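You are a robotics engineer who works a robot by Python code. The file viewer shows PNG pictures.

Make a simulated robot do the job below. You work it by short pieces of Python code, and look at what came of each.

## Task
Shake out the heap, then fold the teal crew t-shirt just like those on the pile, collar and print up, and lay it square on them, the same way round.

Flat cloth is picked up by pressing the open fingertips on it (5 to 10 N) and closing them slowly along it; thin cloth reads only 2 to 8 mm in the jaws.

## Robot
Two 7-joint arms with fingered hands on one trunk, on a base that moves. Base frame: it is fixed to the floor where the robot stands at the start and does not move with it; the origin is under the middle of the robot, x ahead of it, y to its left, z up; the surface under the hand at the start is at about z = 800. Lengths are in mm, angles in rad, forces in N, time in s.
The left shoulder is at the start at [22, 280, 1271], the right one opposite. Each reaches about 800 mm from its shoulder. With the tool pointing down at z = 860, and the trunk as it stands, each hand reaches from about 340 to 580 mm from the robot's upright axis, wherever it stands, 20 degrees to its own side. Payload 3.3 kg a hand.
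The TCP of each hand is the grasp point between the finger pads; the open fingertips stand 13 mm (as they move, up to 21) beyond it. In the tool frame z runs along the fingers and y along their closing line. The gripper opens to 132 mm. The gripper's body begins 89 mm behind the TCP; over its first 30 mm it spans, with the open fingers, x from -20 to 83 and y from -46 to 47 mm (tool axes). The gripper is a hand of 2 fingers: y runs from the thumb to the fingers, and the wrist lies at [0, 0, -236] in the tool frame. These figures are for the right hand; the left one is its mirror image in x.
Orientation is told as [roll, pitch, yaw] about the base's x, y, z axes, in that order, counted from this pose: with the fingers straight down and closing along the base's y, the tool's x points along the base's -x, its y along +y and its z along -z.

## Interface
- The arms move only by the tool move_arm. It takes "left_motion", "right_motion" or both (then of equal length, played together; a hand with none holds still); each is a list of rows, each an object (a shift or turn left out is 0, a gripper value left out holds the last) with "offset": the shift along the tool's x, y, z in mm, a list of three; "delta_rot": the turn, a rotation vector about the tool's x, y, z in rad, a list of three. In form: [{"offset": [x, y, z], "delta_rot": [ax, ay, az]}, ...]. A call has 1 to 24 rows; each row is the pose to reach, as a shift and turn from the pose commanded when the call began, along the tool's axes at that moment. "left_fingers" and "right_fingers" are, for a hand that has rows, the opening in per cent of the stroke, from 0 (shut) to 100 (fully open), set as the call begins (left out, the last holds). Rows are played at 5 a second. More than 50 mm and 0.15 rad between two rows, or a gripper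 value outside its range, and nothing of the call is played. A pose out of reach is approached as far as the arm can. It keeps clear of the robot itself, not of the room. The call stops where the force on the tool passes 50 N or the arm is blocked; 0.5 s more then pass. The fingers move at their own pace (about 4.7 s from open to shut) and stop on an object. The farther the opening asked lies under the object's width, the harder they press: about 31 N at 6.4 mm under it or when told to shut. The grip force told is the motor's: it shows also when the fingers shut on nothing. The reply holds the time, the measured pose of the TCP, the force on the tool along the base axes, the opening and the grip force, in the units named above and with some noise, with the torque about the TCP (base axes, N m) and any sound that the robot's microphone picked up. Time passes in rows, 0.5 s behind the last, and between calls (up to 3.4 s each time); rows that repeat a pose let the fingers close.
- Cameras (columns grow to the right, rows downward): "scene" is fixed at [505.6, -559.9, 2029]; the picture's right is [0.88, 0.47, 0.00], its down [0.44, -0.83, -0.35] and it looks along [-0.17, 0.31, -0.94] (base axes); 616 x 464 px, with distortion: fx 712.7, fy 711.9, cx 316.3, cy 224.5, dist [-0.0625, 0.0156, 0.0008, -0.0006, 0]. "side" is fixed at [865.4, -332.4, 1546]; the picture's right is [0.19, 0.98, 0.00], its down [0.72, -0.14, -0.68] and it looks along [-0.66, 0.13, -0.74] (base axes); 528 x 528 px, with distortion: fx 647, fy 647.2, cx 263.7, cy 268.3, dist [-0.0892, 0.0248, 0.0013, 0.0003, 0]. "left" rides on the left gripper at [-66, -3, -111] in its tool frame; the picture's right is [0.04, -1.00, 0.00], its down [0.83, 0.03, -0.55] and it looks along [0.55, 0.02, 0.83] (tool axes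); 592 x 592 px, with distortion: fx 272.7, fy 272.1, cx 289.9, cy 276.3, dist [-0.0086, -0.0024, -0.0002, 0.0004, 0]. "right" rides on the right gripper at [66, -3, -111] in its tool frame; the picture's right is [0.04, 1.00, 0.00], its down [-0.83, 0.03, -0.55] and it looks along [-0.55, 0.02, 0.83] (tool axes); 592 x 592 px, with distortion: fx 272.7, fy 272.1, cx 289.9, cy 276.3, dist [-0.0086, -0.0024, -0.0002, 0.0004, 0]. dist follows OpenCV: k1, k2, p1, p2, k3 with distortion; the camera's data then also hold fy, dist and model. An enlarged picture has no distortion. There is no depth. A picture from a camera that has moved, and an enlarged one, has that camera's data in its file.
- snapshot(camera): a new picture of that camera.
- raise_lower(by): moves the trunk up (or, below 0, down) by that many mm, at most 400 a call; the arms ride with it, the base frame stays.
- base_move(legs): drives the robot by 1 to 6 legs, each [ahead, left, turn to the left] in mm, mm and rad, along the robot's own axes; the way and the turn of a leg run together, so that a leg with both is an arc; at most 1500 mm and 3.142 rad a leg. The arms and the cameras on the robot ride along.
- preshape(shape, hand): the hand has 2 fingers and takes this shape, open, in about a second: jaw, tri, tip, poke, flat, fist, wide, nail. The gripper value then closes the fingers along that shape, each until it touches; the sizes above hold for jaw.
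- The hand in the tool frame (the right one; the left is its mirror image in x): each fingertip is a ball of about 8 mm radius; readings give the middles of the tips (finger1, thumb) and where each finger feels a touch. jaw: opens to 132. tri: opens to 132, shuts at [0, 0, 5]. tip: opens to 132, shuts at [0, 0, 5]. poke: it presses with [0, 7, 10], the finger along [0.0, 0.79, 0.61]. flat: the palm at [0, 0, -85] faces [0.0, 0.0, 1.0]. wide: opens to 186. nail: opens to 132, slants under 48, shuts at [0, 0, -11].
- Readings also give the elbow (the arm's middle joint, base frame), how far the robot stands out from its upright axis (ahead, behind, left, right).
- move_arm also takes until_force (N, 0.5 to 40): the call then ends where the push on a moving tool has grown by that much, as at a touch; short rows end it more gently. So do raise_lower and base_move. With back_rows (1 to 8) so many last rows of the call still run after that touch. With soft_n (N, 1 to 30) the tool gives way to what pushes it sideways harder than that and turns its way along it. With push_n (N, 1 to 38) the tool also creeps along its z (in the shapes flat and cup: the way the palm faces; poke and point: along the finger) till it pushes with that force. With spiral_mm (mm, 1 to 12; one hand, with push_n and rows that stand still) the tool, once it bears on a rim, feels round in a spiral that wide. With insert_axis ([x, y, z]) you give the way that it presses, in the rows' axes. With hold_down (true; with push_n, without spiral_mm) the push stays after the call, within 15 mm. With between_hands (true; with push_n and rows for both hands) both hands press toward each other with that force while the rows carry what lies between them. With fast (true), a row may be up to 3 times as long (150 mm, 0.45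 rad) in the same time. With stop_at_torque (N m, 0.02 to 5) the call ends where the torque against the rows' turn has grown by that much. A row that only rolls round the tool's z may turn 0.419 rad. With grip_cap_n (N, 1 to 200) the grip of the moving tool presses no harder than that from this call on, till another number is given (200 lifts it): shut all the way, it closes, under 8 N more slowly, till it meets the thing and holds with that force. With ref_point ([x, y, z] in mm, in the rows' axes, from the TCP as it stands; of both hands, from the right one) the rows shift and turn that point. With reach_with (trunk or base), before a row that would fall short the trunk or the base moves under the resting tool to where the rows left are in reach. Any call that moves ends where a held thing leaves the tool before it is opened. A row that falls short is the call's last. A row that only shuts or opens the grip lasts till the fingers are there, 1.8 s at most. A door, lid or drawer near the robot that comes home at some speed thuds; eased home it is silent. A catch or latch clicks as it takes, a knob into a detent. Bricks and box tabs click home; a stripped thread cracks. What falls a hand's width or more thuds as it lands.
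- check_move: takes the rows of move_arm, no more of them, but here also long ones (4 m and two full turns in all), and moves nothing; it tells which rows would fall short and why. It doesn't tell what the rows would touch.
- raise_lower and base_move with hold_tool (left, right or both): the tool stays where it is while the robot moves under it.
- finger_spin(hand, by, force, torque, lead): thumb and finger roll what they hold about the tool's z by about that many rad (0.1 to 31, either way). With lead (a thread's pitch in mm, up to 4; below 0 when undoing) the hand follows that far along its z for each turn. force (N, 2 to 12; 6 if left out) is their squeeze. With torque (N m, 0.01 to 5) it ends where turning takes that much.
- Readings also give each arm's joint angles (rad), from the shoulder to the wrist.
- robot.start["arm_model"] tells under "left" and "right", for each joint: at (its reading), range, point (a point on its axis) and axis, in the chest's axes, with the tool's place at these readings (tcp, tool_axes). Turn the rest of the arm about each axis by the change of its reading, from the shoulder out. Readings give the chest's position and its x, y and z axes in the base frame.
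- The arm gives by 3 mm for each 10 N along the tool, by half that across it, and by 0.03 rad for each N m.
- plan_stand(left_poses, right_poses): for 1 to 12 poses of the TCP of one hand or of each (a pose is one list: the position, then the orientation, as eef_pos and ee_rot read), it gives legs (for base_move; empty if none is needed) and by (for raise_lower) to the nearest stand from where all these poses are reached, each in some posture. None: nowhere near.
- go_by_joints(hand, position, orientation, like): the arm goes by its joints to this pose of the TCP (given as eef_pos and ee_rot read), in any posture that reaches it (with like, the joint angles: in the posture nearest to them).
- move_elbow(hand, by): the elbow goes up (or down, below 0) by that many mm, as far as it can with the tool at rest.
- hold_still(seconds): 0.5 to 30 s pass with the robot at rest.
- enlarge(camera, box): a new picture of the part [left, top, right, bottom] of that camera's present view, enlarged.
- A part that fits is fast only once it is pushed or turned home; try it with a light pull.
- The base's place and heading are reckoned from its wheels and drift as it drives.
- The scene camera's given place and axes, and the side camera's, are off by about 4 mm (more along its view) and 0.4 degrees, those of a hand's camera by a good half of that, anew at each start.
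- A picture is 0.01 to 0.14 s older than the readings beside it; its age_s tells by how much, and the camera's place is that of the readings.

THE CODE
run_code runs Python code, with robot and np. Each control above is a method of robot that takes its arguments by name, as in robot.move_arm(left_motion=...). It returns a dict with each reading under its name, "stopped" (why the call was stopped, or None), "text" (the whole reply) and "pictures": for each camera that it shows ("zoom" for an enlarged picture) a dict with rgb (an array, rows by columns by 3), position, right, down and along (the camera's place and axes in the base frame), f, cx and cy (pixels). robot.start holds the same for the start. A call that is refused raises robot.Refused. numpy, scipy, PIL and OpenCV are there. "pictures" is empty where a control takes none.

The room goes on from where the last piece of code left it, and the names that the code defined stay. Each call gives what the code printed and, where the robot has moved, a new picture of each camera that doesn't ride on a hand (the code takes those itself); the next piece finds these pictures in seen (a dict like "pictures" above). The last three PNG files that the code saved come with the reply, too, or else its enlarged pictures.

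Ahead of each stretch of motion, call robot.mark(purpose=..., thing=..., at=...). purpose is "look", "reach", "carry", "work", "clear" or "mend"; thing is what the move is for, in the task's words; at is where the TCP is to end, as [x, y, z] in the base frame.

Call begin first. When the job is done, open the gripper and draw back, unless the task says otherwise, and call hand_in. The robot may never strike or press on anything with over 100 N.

Request:
begin()

```text
The code runs in /workdir/runs/start0.
time_s: 0.0
left_eef_pos: [283.8, -13.2, 1146.6]
left_ee_rot: [0.002, 0.002, 0.0]
left_force: [0.0, 0.0, 0.0]
left_wrist_torque: [0.0, 0.0, 0.0]
left_finger_gap: 131.8
left_gripper_force: 0.1
left_shape: jaw
left_fingertips: [[-0.1, 74.3, 5.1], [0.3, -74.8, 5.3]]
left_joint angles: [2.36, -0.178, -1.707, 1.609, -1.229, 0.75, -1.274]
left_elbow: [225.0, 201.0, 1466.0]
right_eef_pos: [342.2, -410.5, 1083.0]
right_ee_rot: [0.0, 0.002, -0.002]
right_force: [0.0, 0.0, 0.0]
right_wrist_torque: [0.0, 0.0, 0.0]
right_finger_gap: 131.8
right_gripper_force: 0.0
right_shape: jaw
right_fingertips: [[0.1, 73.5, 4.4], [-0.3, -74.4, 5.1]]
right_joint angles: [-0.529, 2.297, 0.541, 1.96, -1.199, 0.504, 0.873]
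right_elbow: [148.0, -488.0, 1433.0]
trunk travel left (down, up): [-552.0, 209.0]
robot x, y, heading: [2.6, 3.5, -0.003]
stands out: [390.0, 280.0, 340.0, 570.0]
chest position: [6.0, -2.7, 1269.8]
chest axes: [[0.9999, 0.0, -0.0134], [0.0, 1.0, 0.0021], [0.0134, -0.0021, 0.9999]]
at 0 s; pictures: scene, side
```

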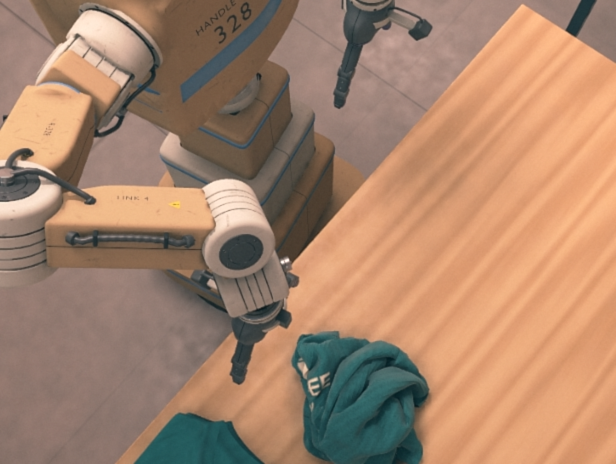

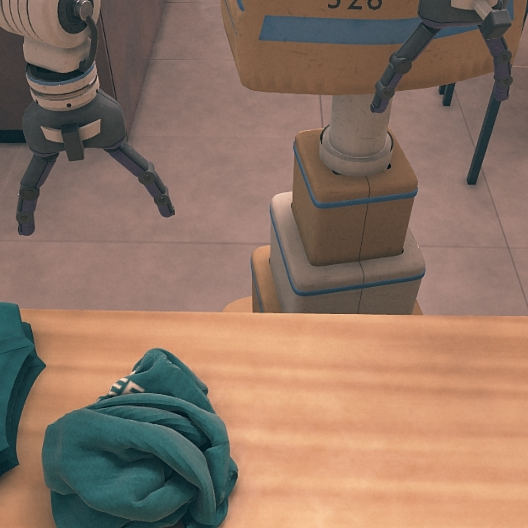

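```python
import numpy as np, cv2, json
from PIL import Image
print({k:(v if k not in ('pictures',) else list(v.keys())) for k,v in robot.start.items() if k!='text'})
def save(p,name,scale=1):
    im=Image.fromarray(p['rgb'])
    if scale!=1: im=im.resize((int(im.width*scale),int(im.height*scale)),Image.LANCZOS)
    im.save(name)
L=robot.snapshot(camera='left')['pictures']; R=robot.snapshot(camera='right')['pictures']
print(L.keys(), {k:v for k,v in L['left'].items() if k!='rgb'})
print({k:v for k,v in R['right'].items() if k!='rgb'})
save(L['left'],'l.png',1.5); save(R['right'],'r.png',1.5)
```

```text
{'stopped': None, 'time_s': 0.0, 'left_eef_pos': [283.8, -13.2, 1146.6], 'left_ee_rot': [0.002, 0.002, 0.0], 'left_force': [0.0, 0.0, 0.0], 'left_wrist_torque': [0.0, 0.0, 0.0], 'left_finger_gap': 131.8, 'left_gripper_force': 0.1, 'left_shape': 'jaw', 'left_fingertips': [[-0.1, 74.3, 5.1], [0.3, -74.8, 5.3]], 'left_joint angles': [2.36, -0.178, -1.707, 1.609, -1.229, 0.75, -1.274], 'left_elbow': [225.0, 201.0, 1466.0], 'right_eef_pos': [342.2, -410.5, 1083.0], 'right_ee_rot': [0.0, 0.002, -0.002], 'right_force': [0.0, 0.0, 0.0], 'right_wrist_torque': [0.0, 0.0, 0.0], 'right_finger_gap': 131.8, 'right_gripper_force': 0.0, 'right_shape': 'jaw', 'right_fingertips': [[0.1, 73.5, 4.4], [-0.3, -74.4, 5.1]], 'right_joint angles': [-0.529, 2.297, 0.541, 1.96, -1.199, 0.504, 0.873], 'right_elbow': [148.0, -488.0, 1433.0], 'trunk travel left (down, up)': [-552.0, 209.0], 'robot x, y, heading': [2.6, 3.5, -0.003], 'stands out': [390.0, 280.0, 340.0, 570.0], 'chest position': [6.0, -2.7, 1269.8], 'chest axes': [[0.9999, 0.0, -0.0134], [0.0, 1.0, 0.0021], [0.0134, -0.0021, 0.9999]], 'pictures': ['scene', 'right', 'left', 'side'], 'arm_model': {'left': {'at': [2.36021, -0.17785, -1.70623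, 1.60884, -1.22819, 0.75049, -1.27339], 'range': [[-1.15192, 2.96706], [-0.40143, 2.56563], [-2.56563, 2.56563], [0.03491, 2.51327], [-1.46608, 1.46608], [-2.00713, 2.00713], [-3.00197, 3.00197]], 'point': [[16.1, 216.8, 0.5], [16.1, 282.9, 0.3], [76.5, 267.5, 61.6], [216.6, 204.2, 198.4], [225.6, 6.4, 169.6], [272.5, -7.9, 118.6], [273.2, -8.0, 63.6]], 'axis': [[0.0, -1.0, 0.0021], [-0.7121, 0.0015, 0.7021], [-0.691, 0.1755, -0.7012], [0.7223, 0.1314, -0.6789], [-0.6895, 0.2125, -0.6924], [0.2928, 0.9562, 0.0019], [-0.0143, 0.0024, 0.9999]], 'slides': [False, False, False, False, False, False, False], 'tcp': [275.8, -8.4, -117.7], 'tool_axes': [[-0.9999, -0.0003, -0.0143], [-0.0002, 1.0, -0.0024], [0.0143, -0.0024, -0.9999]]}, 'right': {'at': [-0.52936, 2.29755, 0.54035, 1.95931, -1.19939, 0.50405, 0.87284], 'range': [[-1.15192, 2.96706], [-0.40143, 2.56563], [-2.56563, 2.56563], [0.03491, 2.51327], [-1.46608, 1.46608], [-2.00713, 2.00713], [-3.00197, 3.00197]], 'point': [[16.1, -211.5, 1.4], [16.1, -277.6, 1.5], [45.3, -342.7, 51.8], [139.8, -485.2, 166.5], [304.8, -382.5, 119.1], [331.9, -404.8, 57.6], [332.7, -405.0, 2.6]], 'axis': [[0.0, -1.0, 0.0021], [-0.8646, 0.0011, 0.5024], [0.3338, -0.7461, 0.5761], [-0.1229, 0.5715, 0.8114], [0.663, -0.5611, 0.4956], [0.6435, 0.7654, 0.0056], [0.0147, -0.005, -0.9999]], 'slides': [False, False, False, False, False, False, False], 'tcp': [335.3, -405.9, -178.7], 'tool_axes': [[-0.9999, 0.0012, -0.0147], [0.0013, 1.0, -0.005], [0.0147, -0.005, -0.9999]]}}}
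dict_keys(['left']) {'position': array([ 349.9,  -16.1, 1257.2]), 'right': array([-0.0396, -0.9992, -0.0022]), 'down': array([-0.8317,  0.0318,  0.5543]), 'along': array([-0.5538,  0.0238, -0.8323]), 'f': 272.7, 'cx': 289.9, 'cy': 276.3, 'fy': 272.1, 'dist': array([-0.0086, -0.0024, -0.0002,  0.0004,  0.    ]), 'model': 'radial', 'age_s': 0.125}
{'position': array([ 276.3, -412.9, 1192.9]), 'right': array([-4.050e-02,  9.992e-01, -3.000e-04]), 'down': array([0.8333, 0.034 , 0.5518]), 'along': array([ 0.5514,  0.0221, -0.8339]), 'f': 272.7, 'cx': 289.9, 'cy': 276.3, 'fy': 272.1, 'dist': array([-0.0086, -0.0024, -0.0002,  0.0004,  0.    ]), 'model': 'radial', 'age_s': 0.121}
at 0 s; pictures: l.png, r.png
```

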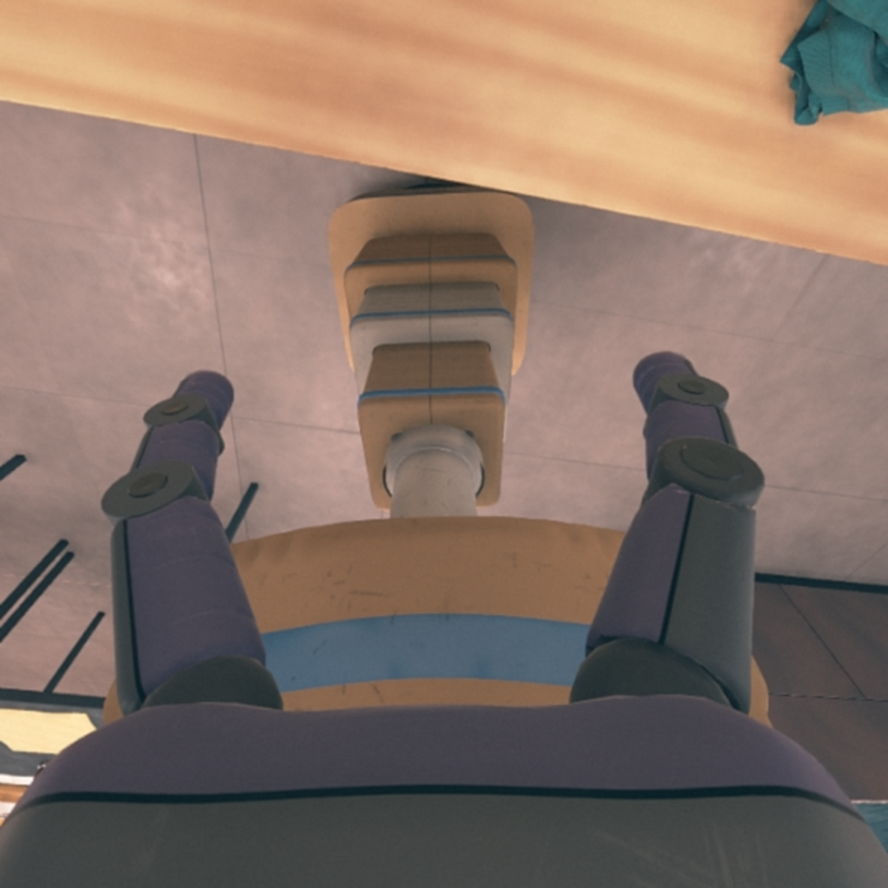

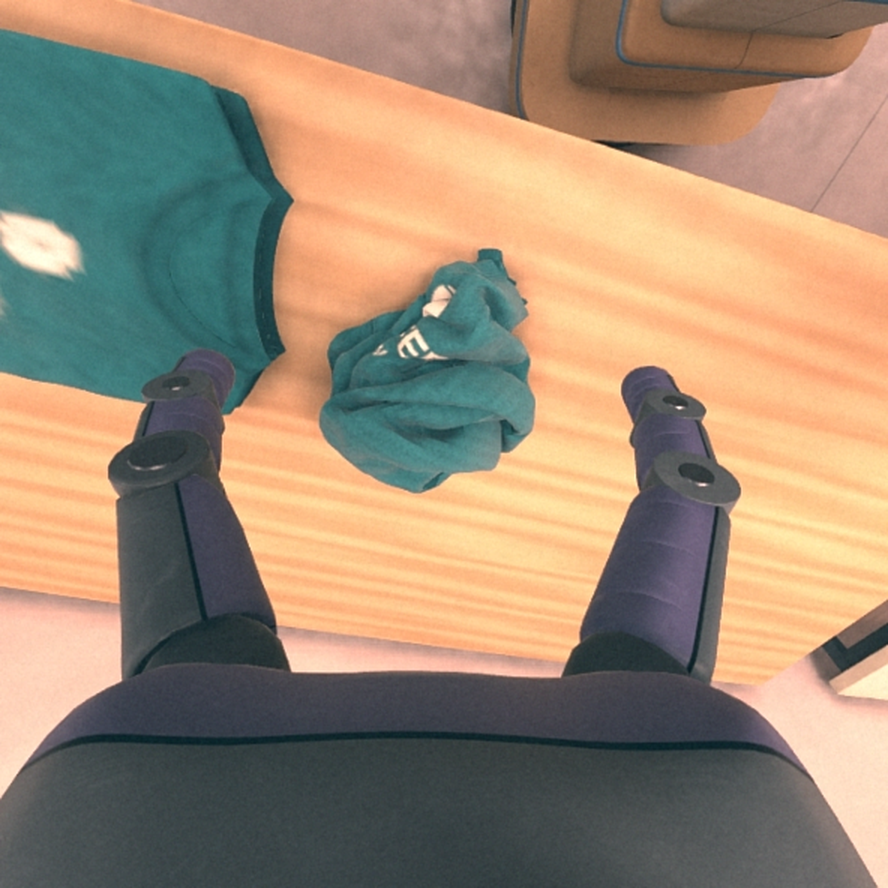

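```python
from scipy.spatial.transform import Rotation as Rot
def proj(p,P):
    P=np.asarray(P,float); d=P-p['position']
    z=d@p['along']; x=(d@p['right'])/z; y=(d@p['down'])/z
    k=p.get('dist',None)
    if k is not None:
        k1,k2,p1,p2,k3=k; r2=x*x+y*y; rad=1+k1*r2+k2*r2**2+k3*r2**3
        x,y=x*rad+2*p1*x*y+p2*(r2+2*x*x), y*rad+p1*(r2+2*y*y)+2*p2*x*y
    u=p['f']*x+p['cx']; v=p.get('fy',p['f'])*y+p['cy']
    return np.stack([np.where(z>0,u,-1e4),np.where(z>0,v,-1e4)],-1)
def ray(p,u,v):
    K=np.array([[p['f'],0,p['cx']],[0,p.get('fy',p['f']),p['cy']],[0,0,1]])
    k=p.get('dist',None); k=np.zeros(5) if k is None else np.array(k,float)
    x,y=cv2.undistortPoints(np.array([[[u,v]]],float),K,k)[0,0]
    d=p['along']+x*p['right']+y*p['down']; return d/np.linalg.norm(d)
def bp(p,u,v,z=800):
    d=ray(p,u,v); o=np.array(p['position']); return o+d*(z-o[2])/d[2]
def tri(obs):
    A=np.zeros((3,3)); b=np.zeros(3)
    for p,u,v in obs:
        d=ray(p,u,v); M=np.eye(3)-np.outer(d,d); A+=M; b+=M@p['position']
    X=np.linalg.solve(A,b)
    res=[np.linalg.norm(np.cross(X-p['position'],ray(p,u,v))) for p,u,v in obs]
    return X,res
def ortho(p,xr=(100,1200),yr=(-1100,700),z=800,s=0.6,grid=100,name=None):
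    # image up = +x, image left = +y
    xs=np.arange(xr[1],xr[0],-1/s); ys=np.arange(yr[1],yr[0],-1/s)
    X,Y=np.meshgrid(xs,ys,indexing='ij'); P=np.stack([X,Y,np.full_like(X,z)],-1)
    uv=proj(p,P).astype(np.float32)
    d=P-p['position']; zz=d@p['along']; r=np.hypot(d@p['right'],d@p['down'])/np.maximum(zz,1e-6)
    uv[(r>1.7)|(zz<=0)]=-1e4
    im=cv2.remap(np.ascontiguousarray(p['rgb']),uv[...,0],uv[...,1],cv2.INTER_CUBIC)
    if grid:
        ov=im.copy()
        for x in range(int(np.ceil(xr[0]/grid))*grid,int(xr[1])+1,grid):
            r_=int(round((xr[1]-x)*s)); cv2.line(ov,(0,r_),(im.shape[1],r_),(255,255,255),1)
        for y in range(int(np.ceil(yr[0]/grid))*grid,int(yr[1])+1,grid):
            c=int(round((yr[1]-y)*s)); cv2.line(ov,(c,0),(c,im.shape[0]),(255,255,255),1)
        im=cv2.addWeighted(ov,0.3,im,0.7,0)
        for x in range(int(np.ceil(xr[0]/grid))*grid,int(xr[1])+1,grid):
            r_=int(round((xr[1]-x)*s)); cv2.putText(im,str(x),(2,r_-2),0,0.4,(255,255,0),1)
        for y in range(int(np.ceil(yr[0]/grid))*grid,int(yr[1])+1,grid):
            c=int(round((yr[1]-y)*s)); cv2.putText(im,str(y),(c+2,12),0,0.4,(255,255,0),1)
    if name: Image.fromarray(im).save(name)
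    return im
S0=robot.start['pictures']
ortho(S0['scene'],name='a.png');ortho(S0['side'],name='b.png');ortho(R['right'],xr=(0,1400),name='c.png');
```

```text
at 0 s; pictures: a.png, b.png, c.png
```

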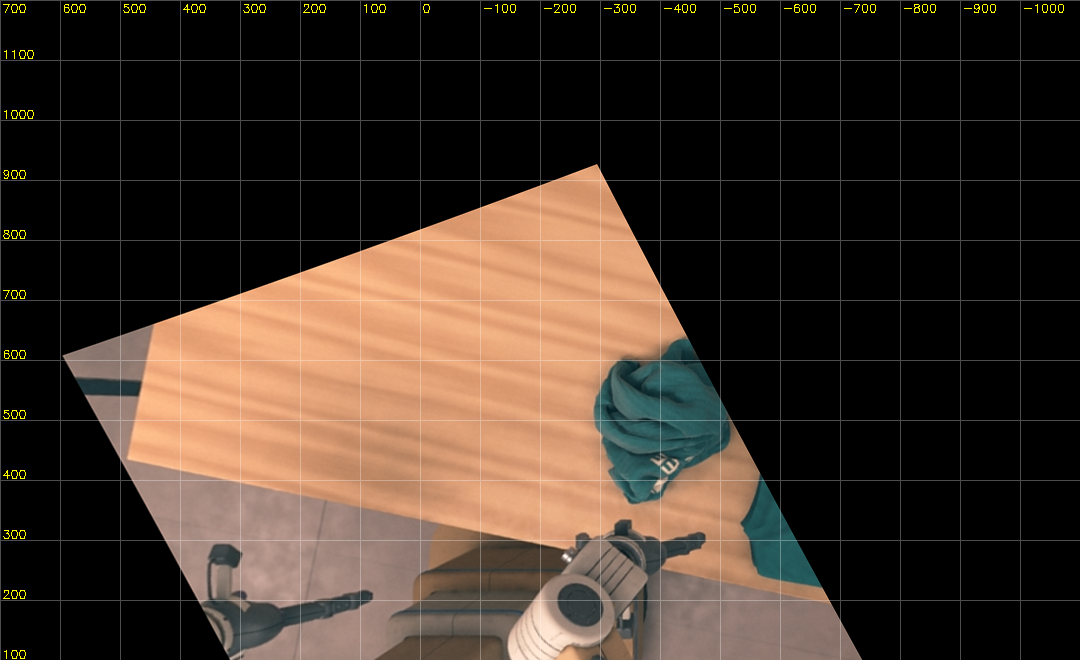

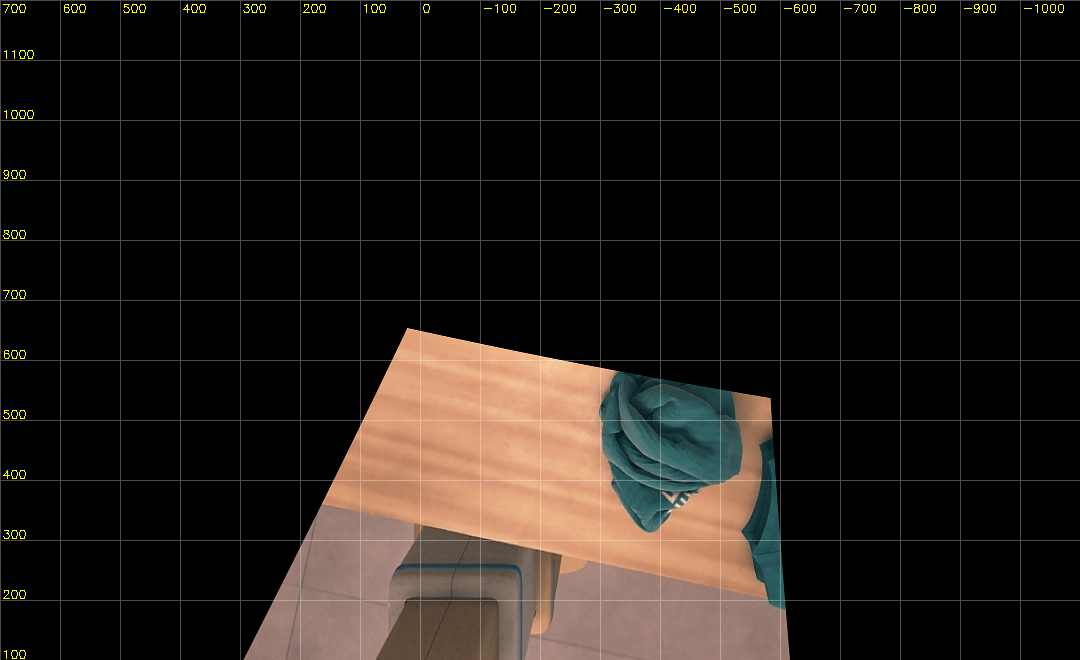

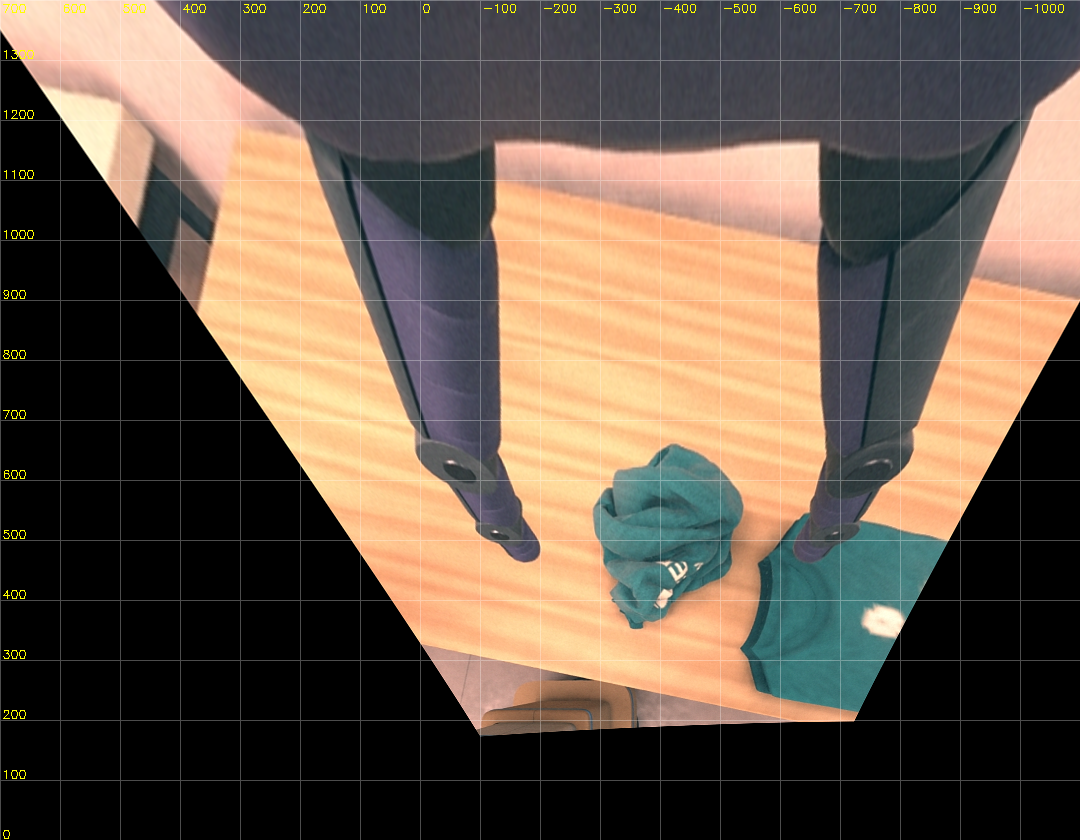

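```python
z1=robot.enlarge(camera='scene',box=[270,300,450,464])['pictures']['zoom']
z2=robot.enlarge(camera='side',box=[0,290,260,528])['pictures']['zoom']
z3=robot.enlarge(camera='right',box=[0,0,300,300])['pictures']['zoom']
print(z1['rgb'].shape,{k:v for k,v in z1.items() if k!='rgb'})
```

```text
(462, 616, 3) {'position': array([ 505.6, -559.9, 2029. ]), 'right': array([0.8812, 0.4727, 0.    ]), 'down': array([ 0.4428, -0.8256, -0.3496]), 'along': array([-0.1652,  0.3081, -0.9369]), 'f': 1981.2, 'cx': 185.0, 'cy': -210.3, 'age_s': 0.129}
at 0 s; pictures: 004_zoom.png, 005_zoom.png, 006_zoom.png
```

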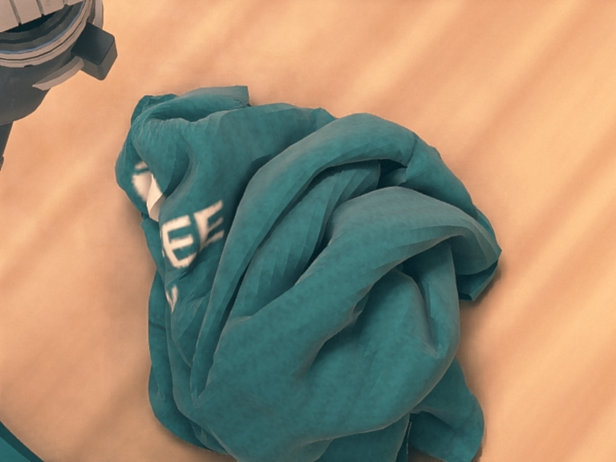

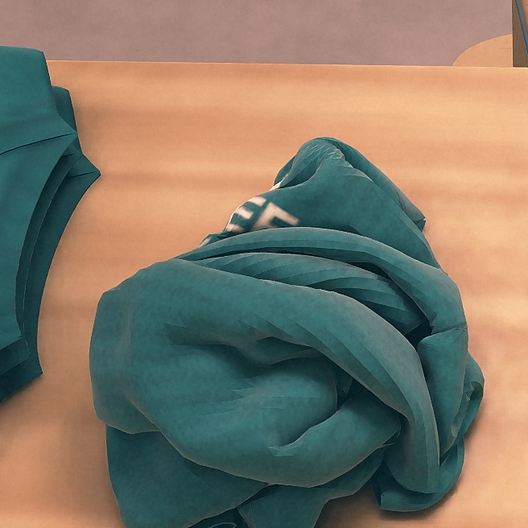

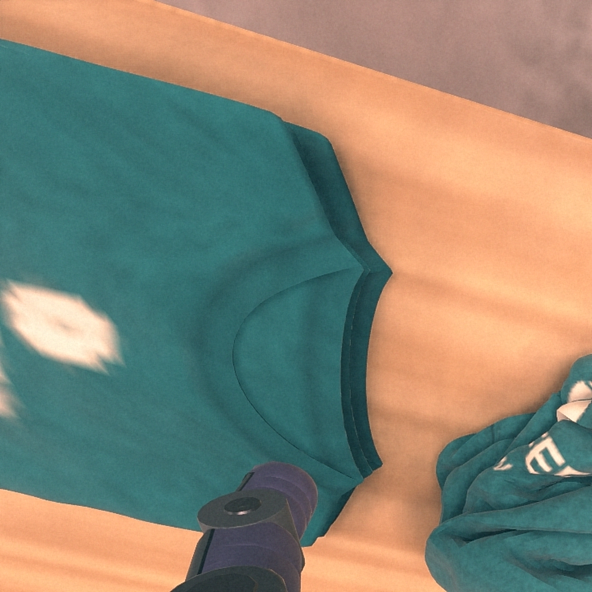

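```python
z4=robot.enlarge(camera='right',box=[195,150,375,340])['pictures']['zoom']
z5=robot.enlarge(camera='left',box=[492,0,592,100])['pictures']['zoom']
z6=robot.enlarge(camera='scene',box=[120,380,280,464])['pictures']['zoom']
```

```text
at 0 s; pictures: 007_zoom.png, 008_zoom.png, 009_zoom.png
```

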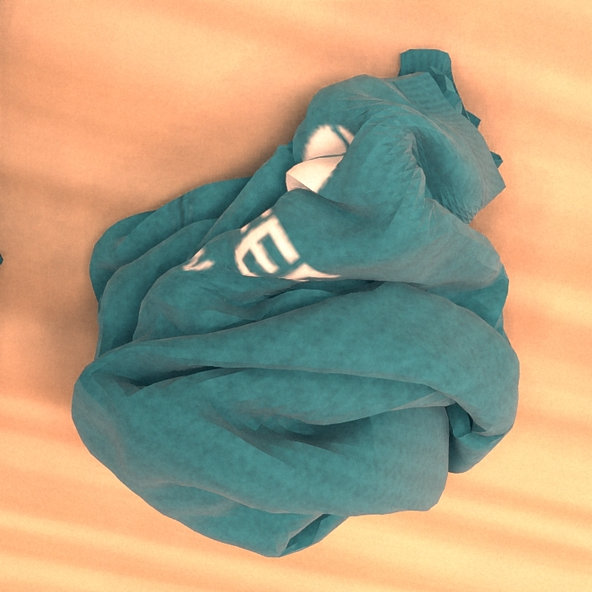

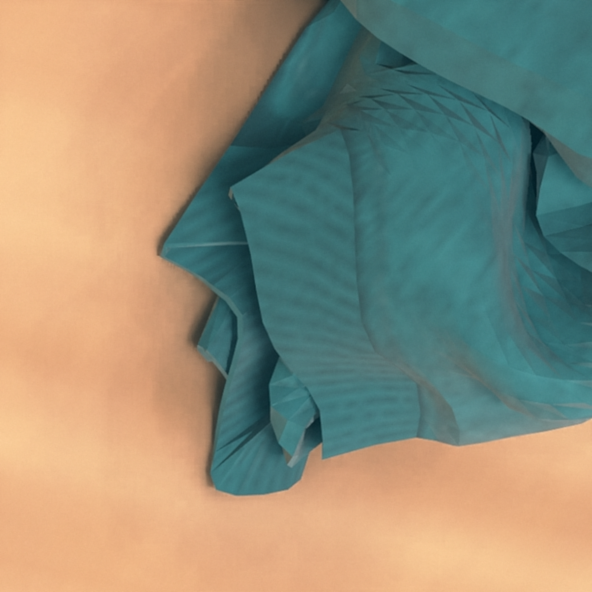

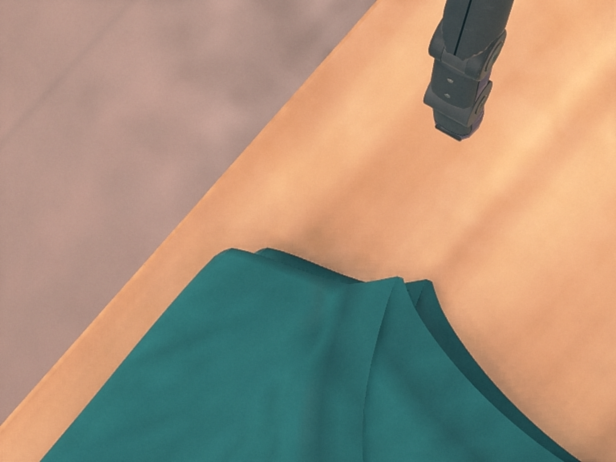

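```python
sc=S0['scene']; sd=S0['side']; rc=R['right']; lc=L['left']
# table edge points
e=[bp(sc,523,4),bp(sc,363,181),bp(sc,298,255),bp(sc,116,463),bp(sd,30,309),bp(sd,527,316),bp(rc,65,0),bp(rc,591,158),bp(lc,0,66),bp(lc,591,177)]
e=np.array(e); print(e.round(0))
k=np.polyfit(e[:,1],e[:,0],1); print(k,np.degrees(np.arctan(k[0])), (np.polyval(k,e[:,1])-e[:,0]).round(1))
AM=robot.start['arm_model']
def fk(side,q,full=False):
    m=AM[side]; Rm=np.eye(3); t=np.zeros(3); pts=[];axs=[]
    for i in range(7):
        a=np.array(m['axis'][i]); a=a/np.linalg.norm(a); p=np.array(m['point'][i])
        pts.append(Rm@p+t); axs.append(Rm@a)
        Ri=Rot.from_rotvec(a*(q[i]-m['at'][i])).as_matrix()
        t=t+Rm@(p-Ri@p); Rm=Rm@Ri
    P=Rm@np.array(m['tcp'])+t; T=Rm@np.array(m['tool_axes']).T
    return (P,T,np.array(pts),np.array(axs)) if full else (P,T)
for s in ('left','right'):
    P,T,pts,axs=fk(s,np.zeros(7),True); print(s,P.round(0));print(T.round(2));print(pts.round(0));print(axs.round(2))
# robot body
for nm,a,b in [('topbox front-left top',(289,75),(418,190)),('topbox front-right top',(240,147),(317,207)),('2nd front-left',(314,124),(425,272)),('2nd front-right',(250,207),(298,294))]:
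    print(nm,tri([(sc,*a),(sd,*b)]))
print(robot.plan_stand(left_poses=[[800,250,810,0,0,0]]))
print(robot.check_move(left_motion=[{'offset':[-450,280,330],'delta_rot':[0,0,0]}])['text'])
```

```text
[[ 438.  489.  800.]
 [ 325.  -37.  800.]
 [ 288. -223.  800.]
 [ 196. -683.  800.]
 [ 208. -562.  800.]
 [ 361.  163.  800.]
 [ 198. -652.  800.]
 [ 327.   -2.  800.]
 [ 403.  376.  800.]
 [ 222. -503.  800.]]
[2.06422299e-01 3.30379429e+02] 11.663309466929174 [-7.  -2.3 -3.3 -6.9  6.7  2.6 -2.3  3.5  4.8  4.1]
left [  18.  281. -796.]
[[-0.  1.  0.]
 [ 1.  0. -0.]
 [-0.  0. -1.]]
[[  16.  217.    0.]
 [  16.  283.    0.]
 [  16.  283.  -87.]
 [  45.  282. -291.]
 [  17.  282. -489.]
 [  18.  282. -560.]
 [  18.  281. -615.]]
[[ 0. -1.  0.]
 [ 1.  0.  0.]
 [-0.  0.  1.]
 [ 0. -1.  0.]
 [ 1.  0.  0.]
 [ 0. -1.  0.]
 [-0.  0.  1.]]
right [  19. -279. -795.]
[[ 0.  1.  0.]
 [ 1. -0. -0.]
 [-0.  0. -1.]]
[[  16. -212.    1.]
 [  16. -278.    2.]
 [  16. -278.  -86.]
 [  45. -278. -290.]
 [  18. -279. -488.]
 [  18. -279. -559.]
 [  18. -279. -614.]]
[[ 0. -1.  0.]
 [-1.  0. -0.]
 [ 0. -0. -1.]
 [-0. -1.  0.]
 [-1.  0. -0.]
 [-0. -1.  0.]
 [ 0. -0. -1.]]
topbox front-left top (array([102.99364491,  78.80008879, 840.0666722 ]), [np.float64(0.19931931936081118), np.float64(0.19931931936111125)])
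topbox front-right top (array([ 91.21390281, -92.26163917, 819.66660362]), [np.float64(0.12149441418218218), np.float64(0.12149441418198861)])
2nd front-left (array([155.39461836,  92.02492785, 683.85313128]), [np.float64(9.308966903427162), np.float64(9.308966903427097)])
2nd front-right (array([ 115.00426933, -126.29882409,  627.44949976]), [np.float64(4.040946034016205), np.float64(4.040946034016236)])
{'stopped': None, 'text': 'legs: [[225.0, 0.0, 0.0], [0.0, 0.0, -0.524]]\nby: -200.0', 'legs': [[225.0, 0.0, 0.0], [0.0, 0.0, -0.524]], 'by': -200.0, 'pictures': {}}
left hand would fall short: row 1 (row 1: joint 3 at its end (1 is at the shoulder); short by 288.0 mm and 0.0 rad; no clear posture reaches the last pose from here; it does with the base 200.0 mm ahead and 0.0 to the left and the trunk moved by -150.0; with reach_with the robot looks for a place from which the rows are in reach)
left fingertips at the last pose, as now bent (base frame): [[732.0, 342.0, 812.0], [732.0, 193.0, 812.0]]
at 0 s; pictures: scene, side
```

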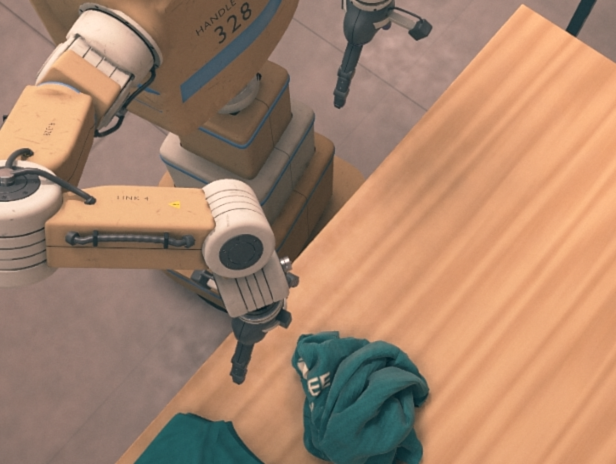

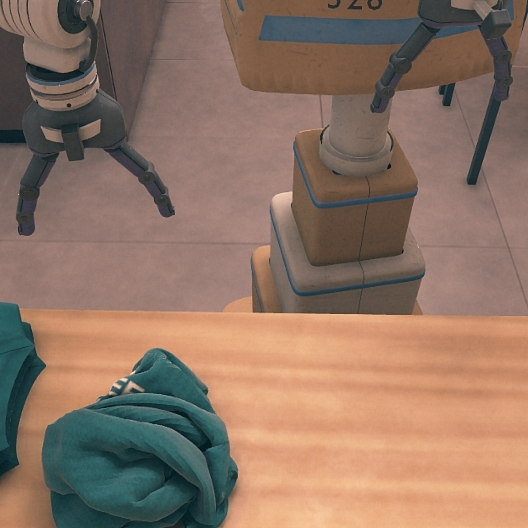

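```python
print('A',tri([(z5,232,190),(z4,505,187),(z1,247,87)]))
print('B',tri([(z5,323,458),(z4,432,72)]))
print('D',tri([(z5,215,487),(z4,448,51)]))
print('seam top',tri([(z5,345,130),(z4,470,222)]))
print('seam bot',tri([(z5,420,435),(z4,392,78)]))
print('E',tri([(z1,220,203),(z4,335,277),(z2,297,222)]))
print('stripe',tri([(sc,183,102),(sd,260,40)]))
print('chestcorner',tri([(sc,185,135),(sd,241,87)]))
TH=np.radians(-11.66); EU=np.array([np.cos(TH),np.sin(TH),0]); EV=np.array([-np.sin(TH),np.cos(TH),0]); EZ=np.array([0,0,1.]); U0=323.6
def W(u,v,z=800): return (u+U0)*EU+v*EV+z*EZ
def T_(P): P=np.asarray(P,float); return np.array([P@EU-U0,P@EV,P[2]])
def orthoT(p,ur=(-100,850),vr=(-950,650),z=800,s=0.7,grid=100,name=None):
    us=np.arange(ur[1],ur[0],-1/s); vs=np.arange(vr[1],vr[0],-1/s)
    U,V=np.meshgrid(us,vs,indexing='ij'); P=(U[...,None]+U0)*EU+V[...,None]*EV+z*EZ
    uv=proj(p,P).astype(np.float32)
    d=P-p['position']; zz=d@p['along']; r=np.hypot(d@p['right'],d@p['down'])/np.maximum(zz,1e-6)
    uv[(r>1.7)|(zz<=0)]=-1e4
    im=cv2.remap(np.ascontiguousarray(p['rgb']),uv[...,0],uv[...,1],cv2.INTER_CUBIC)
    if grid: im=gridT(im,ur,vr,s,grid)
    if name: Image.fromarray(im).save(name)
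    return im
def gridT(im,ur,vr,s,grid):
    ov=im.copy()
    us=range(int(np.ceil(ur[0]/grid))*grid,int(ur[1])+1,grid); vs=range(int(np.ceil(vr[0]/grid))*grid,int(vr[1])+1,grid)
    for x in us: r_=int(round((ur[1]-x)*s)); cv2.line(ov,(0,r_),(im.shape[1],r_),(255,255,255),1)
    for y in vs: c=int(round((vr[1]-y)*s)); cv2.line(ov,(c,0),(c,im.shape[0]),(255,255,255),1)
    im=cv2.addWeighted(ov,0.22,im,0.78,0)
    for x in us: r_=int(round((ur[1]-x)*s)); cv2.putText(im,str(x),(2,r_-2),0,0.4,(255,255,0),1)
    for y in vs: c=int(round((vr[1]-y)*s)); cv2.putText(im,str(y),(c+2,12),0,0.4,(255,255,0),1)
    return im
a=orthoT(z5,(50,250),(-400,-200),z=820,s=3,grid=20); b=orthoT(z4,(50,250),(-400,-200),z=820,s=3,grid=20)
Image.fromarray(np.hstack([a,b])).save('a.png')
orthoT(z3,(-30,400),(-800,-380),z=830,s=2,grid=50,name='b.png');
```

```text
A (array([ 412.51222355, -316.40626313,  809.13564703]), [np.float64(3.890509573431271), np.float64(2.04523915079129), np.float64(5.647751990333289)])
B (array([ 359.12169237, -357.95933566,  815.08731557]), [np.float64(0.10615182498543026), np.float64(0.10615182498535637)])
D (array([ 354.4539775 , -349.07652058,  795.31705572]), [np.float64(0.3113341125047089), np.float64(0.31133411250474047)])
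seam top (array([ 419.99703528, -332.41353603,  820.42000145]), [np.float64(3.648405267363903), np.float64(3.648405267363891)])
seam bot (array([ 361.99986259, -375.3325631 ,  818.86842971]), [np.float64(0.6835680477715157), np.float64(0.6835680477714325)])
E (array([ 433.34967534, -395.73741734,  873.81311155]), [np.float64(6.792899953853991), np.float64(4.146643878700726), np.float64(3.7658933890794475)])
stripe (array([  87.15785663, -187.49201156, 1128.47946135]), [np.float64(0.41096753397930763), np.float64(0.41096753397931685)])
chestcorner (array([  91.78403233, -212.16571609, 1064.78058527]), [np.float64(2.990007101951056), np.float64(2.9900071019510484)])
at 0 s; pictures: a.png, b.png
```

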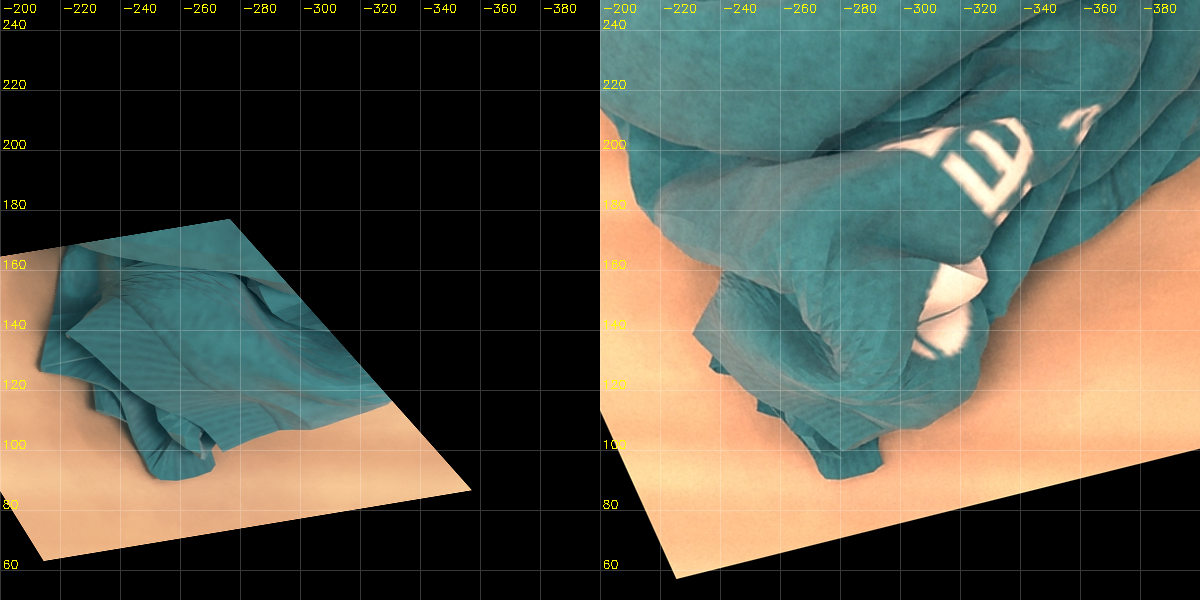

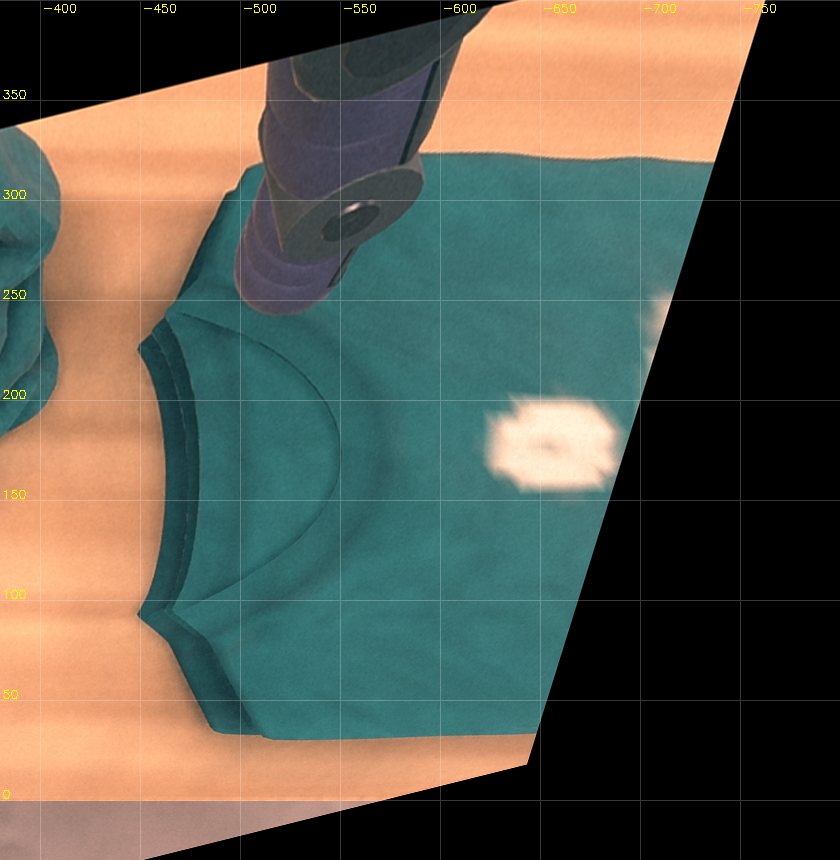

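```python
R0=np.diag([-1.,1,-1])
ST={}
def upd(r):
    for k,v in r.items():
        if k not in('pictures','text'): ST[k]=v
    return r
upd(robot.start)
def RM(rpy): return Rot.from_euler('xyz',rpy).as_matrix()@R0
def RPY(Rm): return Rot.from_matrix(Rm@R0.T).as_euler('xyz')
def RT(yaw=0,tilt=0,roll=0):
    # degrees, table frame. tilt>0: fingers point forward (about the closing axis); roll about the hand's forward axis
    return (Rot.from_euler('z',np.radians(yaw)+TH)*Rot.from_euler('y',-np.radians(tilt))*Rot.from_euler('x',np.radians(roll))).as_matrix()@R0
def cur(h): return np.array(ST[h+'_eef_pos'],float),RM(ST[h+'_ee_rot'])
def status(r=None):
    for h in('left','right'):
        P,Rm=cur(h); e=Rot.from_matrix(Rot.from_euler('z',-TH).as_matrix()@Rm@R0.T).as_euler('xyz',degrees=True)
        print(h,'uvz',T_(P).round(1),'rpyT',e.round(1),'F',ST[h+'_force'],'gap',ST[h+'_finger_gap'],'gf',ST[h+'_gripper_force'],'q',ST[h+'_joint angles'])
    print('t',ST['time_s'],'stopped',ST['stopped'],'base',ST['robot x, y, heading'],'chest',ST['chest position'])
def torows(h,poses):
    P0,Rc=cur(h)
    return [{'offset':[float(x) for x in Rc.T@(P-P0)],'delta_rot':[float(x) for x in Rot.from_matrix(Rc.T@Rm).as_rotvec()]} for P,Rm in poses]
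from scipy.interpolate import PchipInterpolator
from scipy.spatial.transform import Slerp
def dense(h,wps,start=None,N=400):
    P0,Rc=start if start is not None else cur(h)
    Ps=[P0]+[np.array(w[0],float) for w in wps]; Rs=[Rc]
    for w in wps: Rs.append(Rs[-1] if w[1] is None else w[1])
    seg=[max(np.linalg.norm(Ps[i+1]-Ps[i]),333*Rot.from_matrix(Rs[i].T@Rs[i+1]).magnitude(),1e-3) for i in range(len(wps))]
    return np.array(Ps),Rs,np.array(seg)
def plan(spec,step=40,n=None,ease=True,start=None):
    # spec: {hand:[(P,R),...]}; hands with as many waypoints pass them together
    D={h:dense(h,w,None if start is None else start[h]) for h,w in spec.items()}
    same=len({len(w) for w in spec.values()})==1
    if same: 
        sg=np.max([d[2] for d in D.values()],0); segs={h:sg for h in D}
    else: segs={h:D[h][2] for h in D}
    Ltot=max(s.sum() for s in segs.values())
    n0=n or max(2,int(np.ceil(Ltot/step))+(1 if ease else 0))
    while True:
        w=np.ones(n0)
        if ease and n0>=4: w[0]=w[-1]=0.5
        t=np.cumsum(w)/w.sum(); t[-1]=1; out={}; ok=True
        for h,(Ps,Rs,_) in D.items():
            s=np.r_[0,np.cumsum(segs[h])]/segs[h].sum(); s[-1]=1
            Pp=PchipInterpolator(s,Ps)(t) if len(s)>2 else Ps[0]+t[:,None]*(Ps[1]-Ps[0])
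            Rr=Slerp(s,Rot.from_matrix(np.array(Rs)))(t).as_matrix()
            out[h]=list(zip(Pp,Rr))
            pp=np.vstack([Ps[:1],Pp]); rr=[Rs[0]]+list(Rr)
            if np.linalg.norm(np.diff(pp,axis=0),axis=1).max()>48 or max(Rot.from_matrix(rr[i].T@rr[i+1]).magnitude() for i in range(n0))>0.143: ok=False
        if ok or n: return out
        n0+=1
def check(pl):
    n=len(next(iter(pl.values()))); idx=np.unique(np.round(np.linspace(0,n-1,min(n,24))).astype(int))
    r=robot.check_move(**{h+'_motion':torows(h,[p[i] for i in idx]) for h,p in pl.items()})
    print(n,'rows;',r['text']); return r
def play(pl,fingers=None,verbose=True,**kw):
    n=len(next(iter(pl.values()))); k=int(np.ceil(n/24)); cuts=np.round(np.linspace(0,n,k+1)).astype(int)
    for a,b in zip(cuts[:-1],cuts[1:]):
        args={h+'_motion':torows(h,p[a:b]) for h,p in pl.items()}
        if fingers: args.update({h+'_fingers':f for h,f in fingers.items()})
        r=upd(robot.move_arm(**args,**kw))
        if r['stopped']: print('STOP',r['stopped']); break
    if verbose: status()
    return r
def mark(p,thing,P): robot.mark(purpose=p,thing=thing,at=[float(round(x,1)) for x in P])
def camat(h,P,Rm):
    sx=1 if h=='right' else -1
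    base=dict(R['right'] if h=='right' else L['left']); Pc,Rc=np.array(robot.start[h+'_eef_pos']),RM(robot.start[h+'_ee_rot'])
    o=dict(base); o['position']=P+Rm@Rc.T@(base['position']-Pc)
    for k in('right','down','along'): o[k]=Rm@Rc.T@base[k]
    return o
pile=[W(30,-500,830),W(320,-500,830),W(320,-850,830),W(30,-850,830)]
for yaw,pos in [(-39,(110,-300,1050)),(-60,(110,-310,1060)),(-75,(110,-310,1060)),(-85,(110,-310,1060))]:
    print(yaw,proj(camat('right',W(*pos),RT(yaw)),pile).round(0).tolist())
    check(plan({'right':[(W(*pos),RT(yaw)),(W(126,-260,830),RT(-39))]}))
```

```text
-39 [[124.0, 211.0], [269.0, 341.0], [143.0, 408.0], [2.0, 330.0]]
16 rows; right hand would fall short: row 15, 16 (row 15: joint 1, 2 at its end (1 is at the shoulder); short by 36.0 mm and 0.0 rad; another posture of the arm reaches the last pose; with reach_with the robot looks for a place from which the rows are in reach)
right fingertips at the last pose, as now bent (base frame): [[444.0, -298.0, 827.0], [330.0, -392.0, 827.0]]
-60 [[170.0, 251.0], [333.0, 331.0], [242.0, 422.0], [113.0, 380.0]]
20 rows; right hand would fall short: row 19, 20 (row 19: joint 1, 2 at its end (1 is at the shoulder); short by 36.0 mm and 0.035 rad; another posture of the arm reaches the last pose; with reach_with the robot looks for a place from which the rows are in reach)
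right fingertips at the last pose, as now bent (base frame): [[444.0, -298.0, 827.0], [330.0, -392.0, 827.0]]
-75 [[201.0, 275.0], [376.0, 318.0], [306.0, 424.0], [181.0, 403.0]]
22 rows; right hand would fall short: row 21, 22 (row 21: joint 1, 2 at its end (1 is at the shoulder); short by 36.0 mm and 0.07 rad; another posture of the arm reaches the last pose; with reach_with the robot looks for a place from which the rows are in reach)
right fingertips at the last pose, as now bent (base frame): [[444.0, -298.0, 827.0], [330.0, -392.0, 827.0]]
-85 [[222.0, 286.0], [404.0, 305.0], [349.0, 421.0], [223.0, 412.0]]
22 rows; right hand would fall short: row 21, 22 (row 21: joint 1, 2 at its end (1 is at the shoulder); short by 36.0 mm and 0.087 rad; another posture of the arm reaches the last pose; with reach_with the robot looks for a place from which the rows are in reach)
right fingertips at the last pose, as now bent (base frame): [[444.0, -298.0, 827.0], [330.0, -392.0, 827.0]]
at 0 s; pictures: scene, side
```

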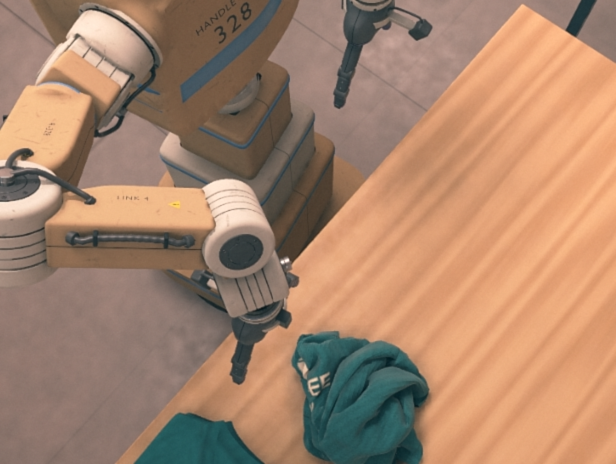

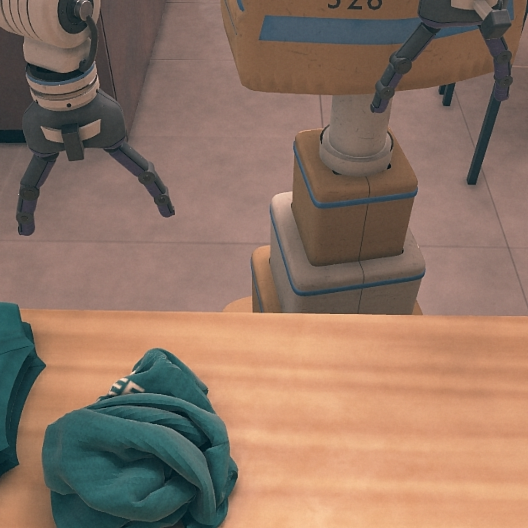

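```python
LIM={h:np.array(AM[h]['range']) for h in('left','right')}
_AX={h:np.array([np.array(a)/np.linalg.norm(a) for a in AM[h]['axis']]) for h in LIM}
_PT={h:np.array(AM[h]['point']) for h in LIM}; _AT={h:np.array(AM[h]['at']) for h in LIM}
_K={h:np.array([[[0,-a[2],a[1]],[a[2],0,-a[0]],[-a[1],a[0],0]] for a in _AX[h]]) for h in LIM}
_K2={h:_K[h]@_K[h] for h in LIM}
_TC={h:np.array(AM[h]['tcp']) for h in LIM}; _TA={h:np.array(AM[h]['tool_axes']).T for h in LIM}
I3=np.eye(3)
def fk2(h,q):
    d=q-_AT[h]; Rs=I3+np.sin(d)[:,None,None]*_K[h]+(1-np.cos(d))[:,None,None]*_K2[h]
    Rm=I3; t=np.zeros(3); pts=np.empty((7,3)); axs=np.empty((7,3))
    for i in range(7):
        p=_PT[h][i]; pts[i]=Rm@p+t; axs[i]=Rm@_AX[h][i]
        Rm=Rm@Rs[i]; t=pts[i]-Rm@p
    return Rm@_TC[h]+t,Rm@_TA[h],pts,axs
def logR(M):
    v=np.array([M[2,1]-M[1,2],M[0,2]-M[2,0],M[1,0]-M[0,1]])/2; s=np.linalg.norm(v); c=(np.trace(M)-1)/2
    return v if s<1e-9 else v/s*np.arctan2(s,c)
def ik(h,P,Rm,q0,it=60,ns=0.15):
    lo,hi=LIM[h].T; q=np.clip(np.array(q0,float),lo,hi)
    for k in range(it):
        p,T,pts,axs=fk2(h,q); e=np.r_[(P-p)/300,logR(Rm@T.T)]
        J=np.vstack([np.cross(axs,p-pts).T/300,axs.T])
        free=np.ones(7,bool)
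        for _ in range(2):
            Jf=J*free; Jp=Jf.T@np.linalg.inv(Jf@Jf.T+1e-3*np.eye(6)); dq=Jp@e
            if k<it-12 and ns:
                g=(np.exp(-(q-lo)/0.25)-np.exp(-(hi-q)/0.25))*free; dq+=(np.eye(7)-Jp@Jf)@g*ns*3
            bad=((q<=lo+1e-6)&(dq<0))|((q>=hi-1e-6)&(dq>0))
            if not bad.any(): break
            free&=~bad
        m=np.abs(dq).max(); q=np.clip(q+dq*min(1,0.35/max(m,1e-9)),lo,hi)
    p,T,pts,_=fk2(h,q); err=np.linalg.norm(P-p)+300*np.linalg.norm(logR(Rm@T.T))
    return q,err,np.minimum(q-lo,hi-q).min(),pts[3]
def tochest(P,Rm,stand):
    # stand: (u,v,heading deg in the table frame, chest z)
    C=W(stand[0],stand[1],stand[3]); Rc=Rot.from_euler('z',TH+np.radians(stand[2])).as_matrix()
    return Rc.T@(P-C),Rc.T@Rm
SEED={'left':[[0.8,0.9,-0.8,1.3,-0.9,0,0],[1.5,0.5,-1.5,1.3,-1.2,0,0],[0.3,0.3,0,1.5,0,-1.2,0]],'right':[[0.8,0.9,-0.8,1.3,-0.9,0,0],[1.5,0.5,-1.5,1.3,-1.2,0,0],[0.3,0.3,0,1.5,0,-1.2,0]]}
def best(h,P,Rm,stand):
    p,r=tochest(P,Rm,stand); o=[ik(h,p,r,s) for s in SEED[h]]
    o.sort(key=lambda x:(x[1]>1.5, x[1] if x[1]>1.5 else -x[2])); return o[0]
import time; t0=time.time()
for cz in (1270,1170,1080):
  for tilt in (0,25,45):
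    row=[]
    for x in range(200,760,50):
        q,e,m,el=best('right',W(x,-250,812),RT(0,tilt),(0,0,0,cz)); row.append('%d:%s'%(x,'%.2f'%m if e<1.5 else '--'))
    print(cz,tilt,' '.join(row))
print(time.time()-t0)
for h,v in(('right',-250),('left',250)): print(best(h,W(420,v,812),RT(0,0),(0,0,0,1200)))
```

```text
1270 0 200:0.27 250:0.39 300:0.41 350:0.42 400:0.42 450:0.41 500:0.45 550:-- 600:-- 650:-- 700:-- 750:--
1270 25 200:0.13 250:0.23 300:0.35 350:0.50 400:0.56 450:0.59 500:0.64 550:0.64 600:0.53 650:-- 700:-- 750:--
1270 45 200:0.29 250:0.31 300:0.38 350:0.49 400:0.59 450:0.74 500:0.92 550:0.99 600:0.85 650:0.55 700:-- 750:--
1170 0 200:-- 250:0.16 300:0.36 350:0.37 400:0.37 450:0.36 500:0.34 550:0.38 600:-- 650:-- 700:-- 750:--
1170 25 200:-- 250:-- 300:0.03 350:0.21 400:0.40 450:0.44 500:0.47 550:0.49 600:0.52 650:0.42 700:-- 750:--
1170 45 200:-- 250:-- 300:-- 350:0.11 400:0.27 450:0.44 500:0.64 550:0.85 600:0.86 650:0.84 700:0.50 750:--
1080 0 200:-- 250:0.03 300:0.26 350:0.34 400:0.34 450:0.33 500:0.29 550:0.08 600:-- 650:-- 700:-- 750:--
1080 25 200:-- 250:-- 300:-- 350:0.05 400:0.28 450:0.38 500:0.41 550:0.43 600:0.43 650:0.47 700:-- 750:--
1080 45 200:-- 250:-- 300:-- 350:-- 400:0.05 450:0.26 500:0.44 550:0.51 600:0.57 650:0.66 700:0.70 750:--
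7.3466503620147705
(array([ 1.64140355,  0.43157654, -2.09826911,  1.46383263, -1.08114215,
        0.11836261,  1.04369406]), np.float64(2.0569355381709863e-13), np.float64(0.3849378485467243), array([ 291.16557372, -377.27045719,    7.82441243]))
(array([ 1.6507578 ,  0.41571883, -2.11154435,  1.46625254, -1.07475228,
        0.12528165, -2.08003414]), np.float64(2.647701683019732e-13), np.float64(0.391327724001153), array([292.57122405, 378.35065565,   8.54819344]))
at 0 s; pictures: none, as the robot has not moved
```

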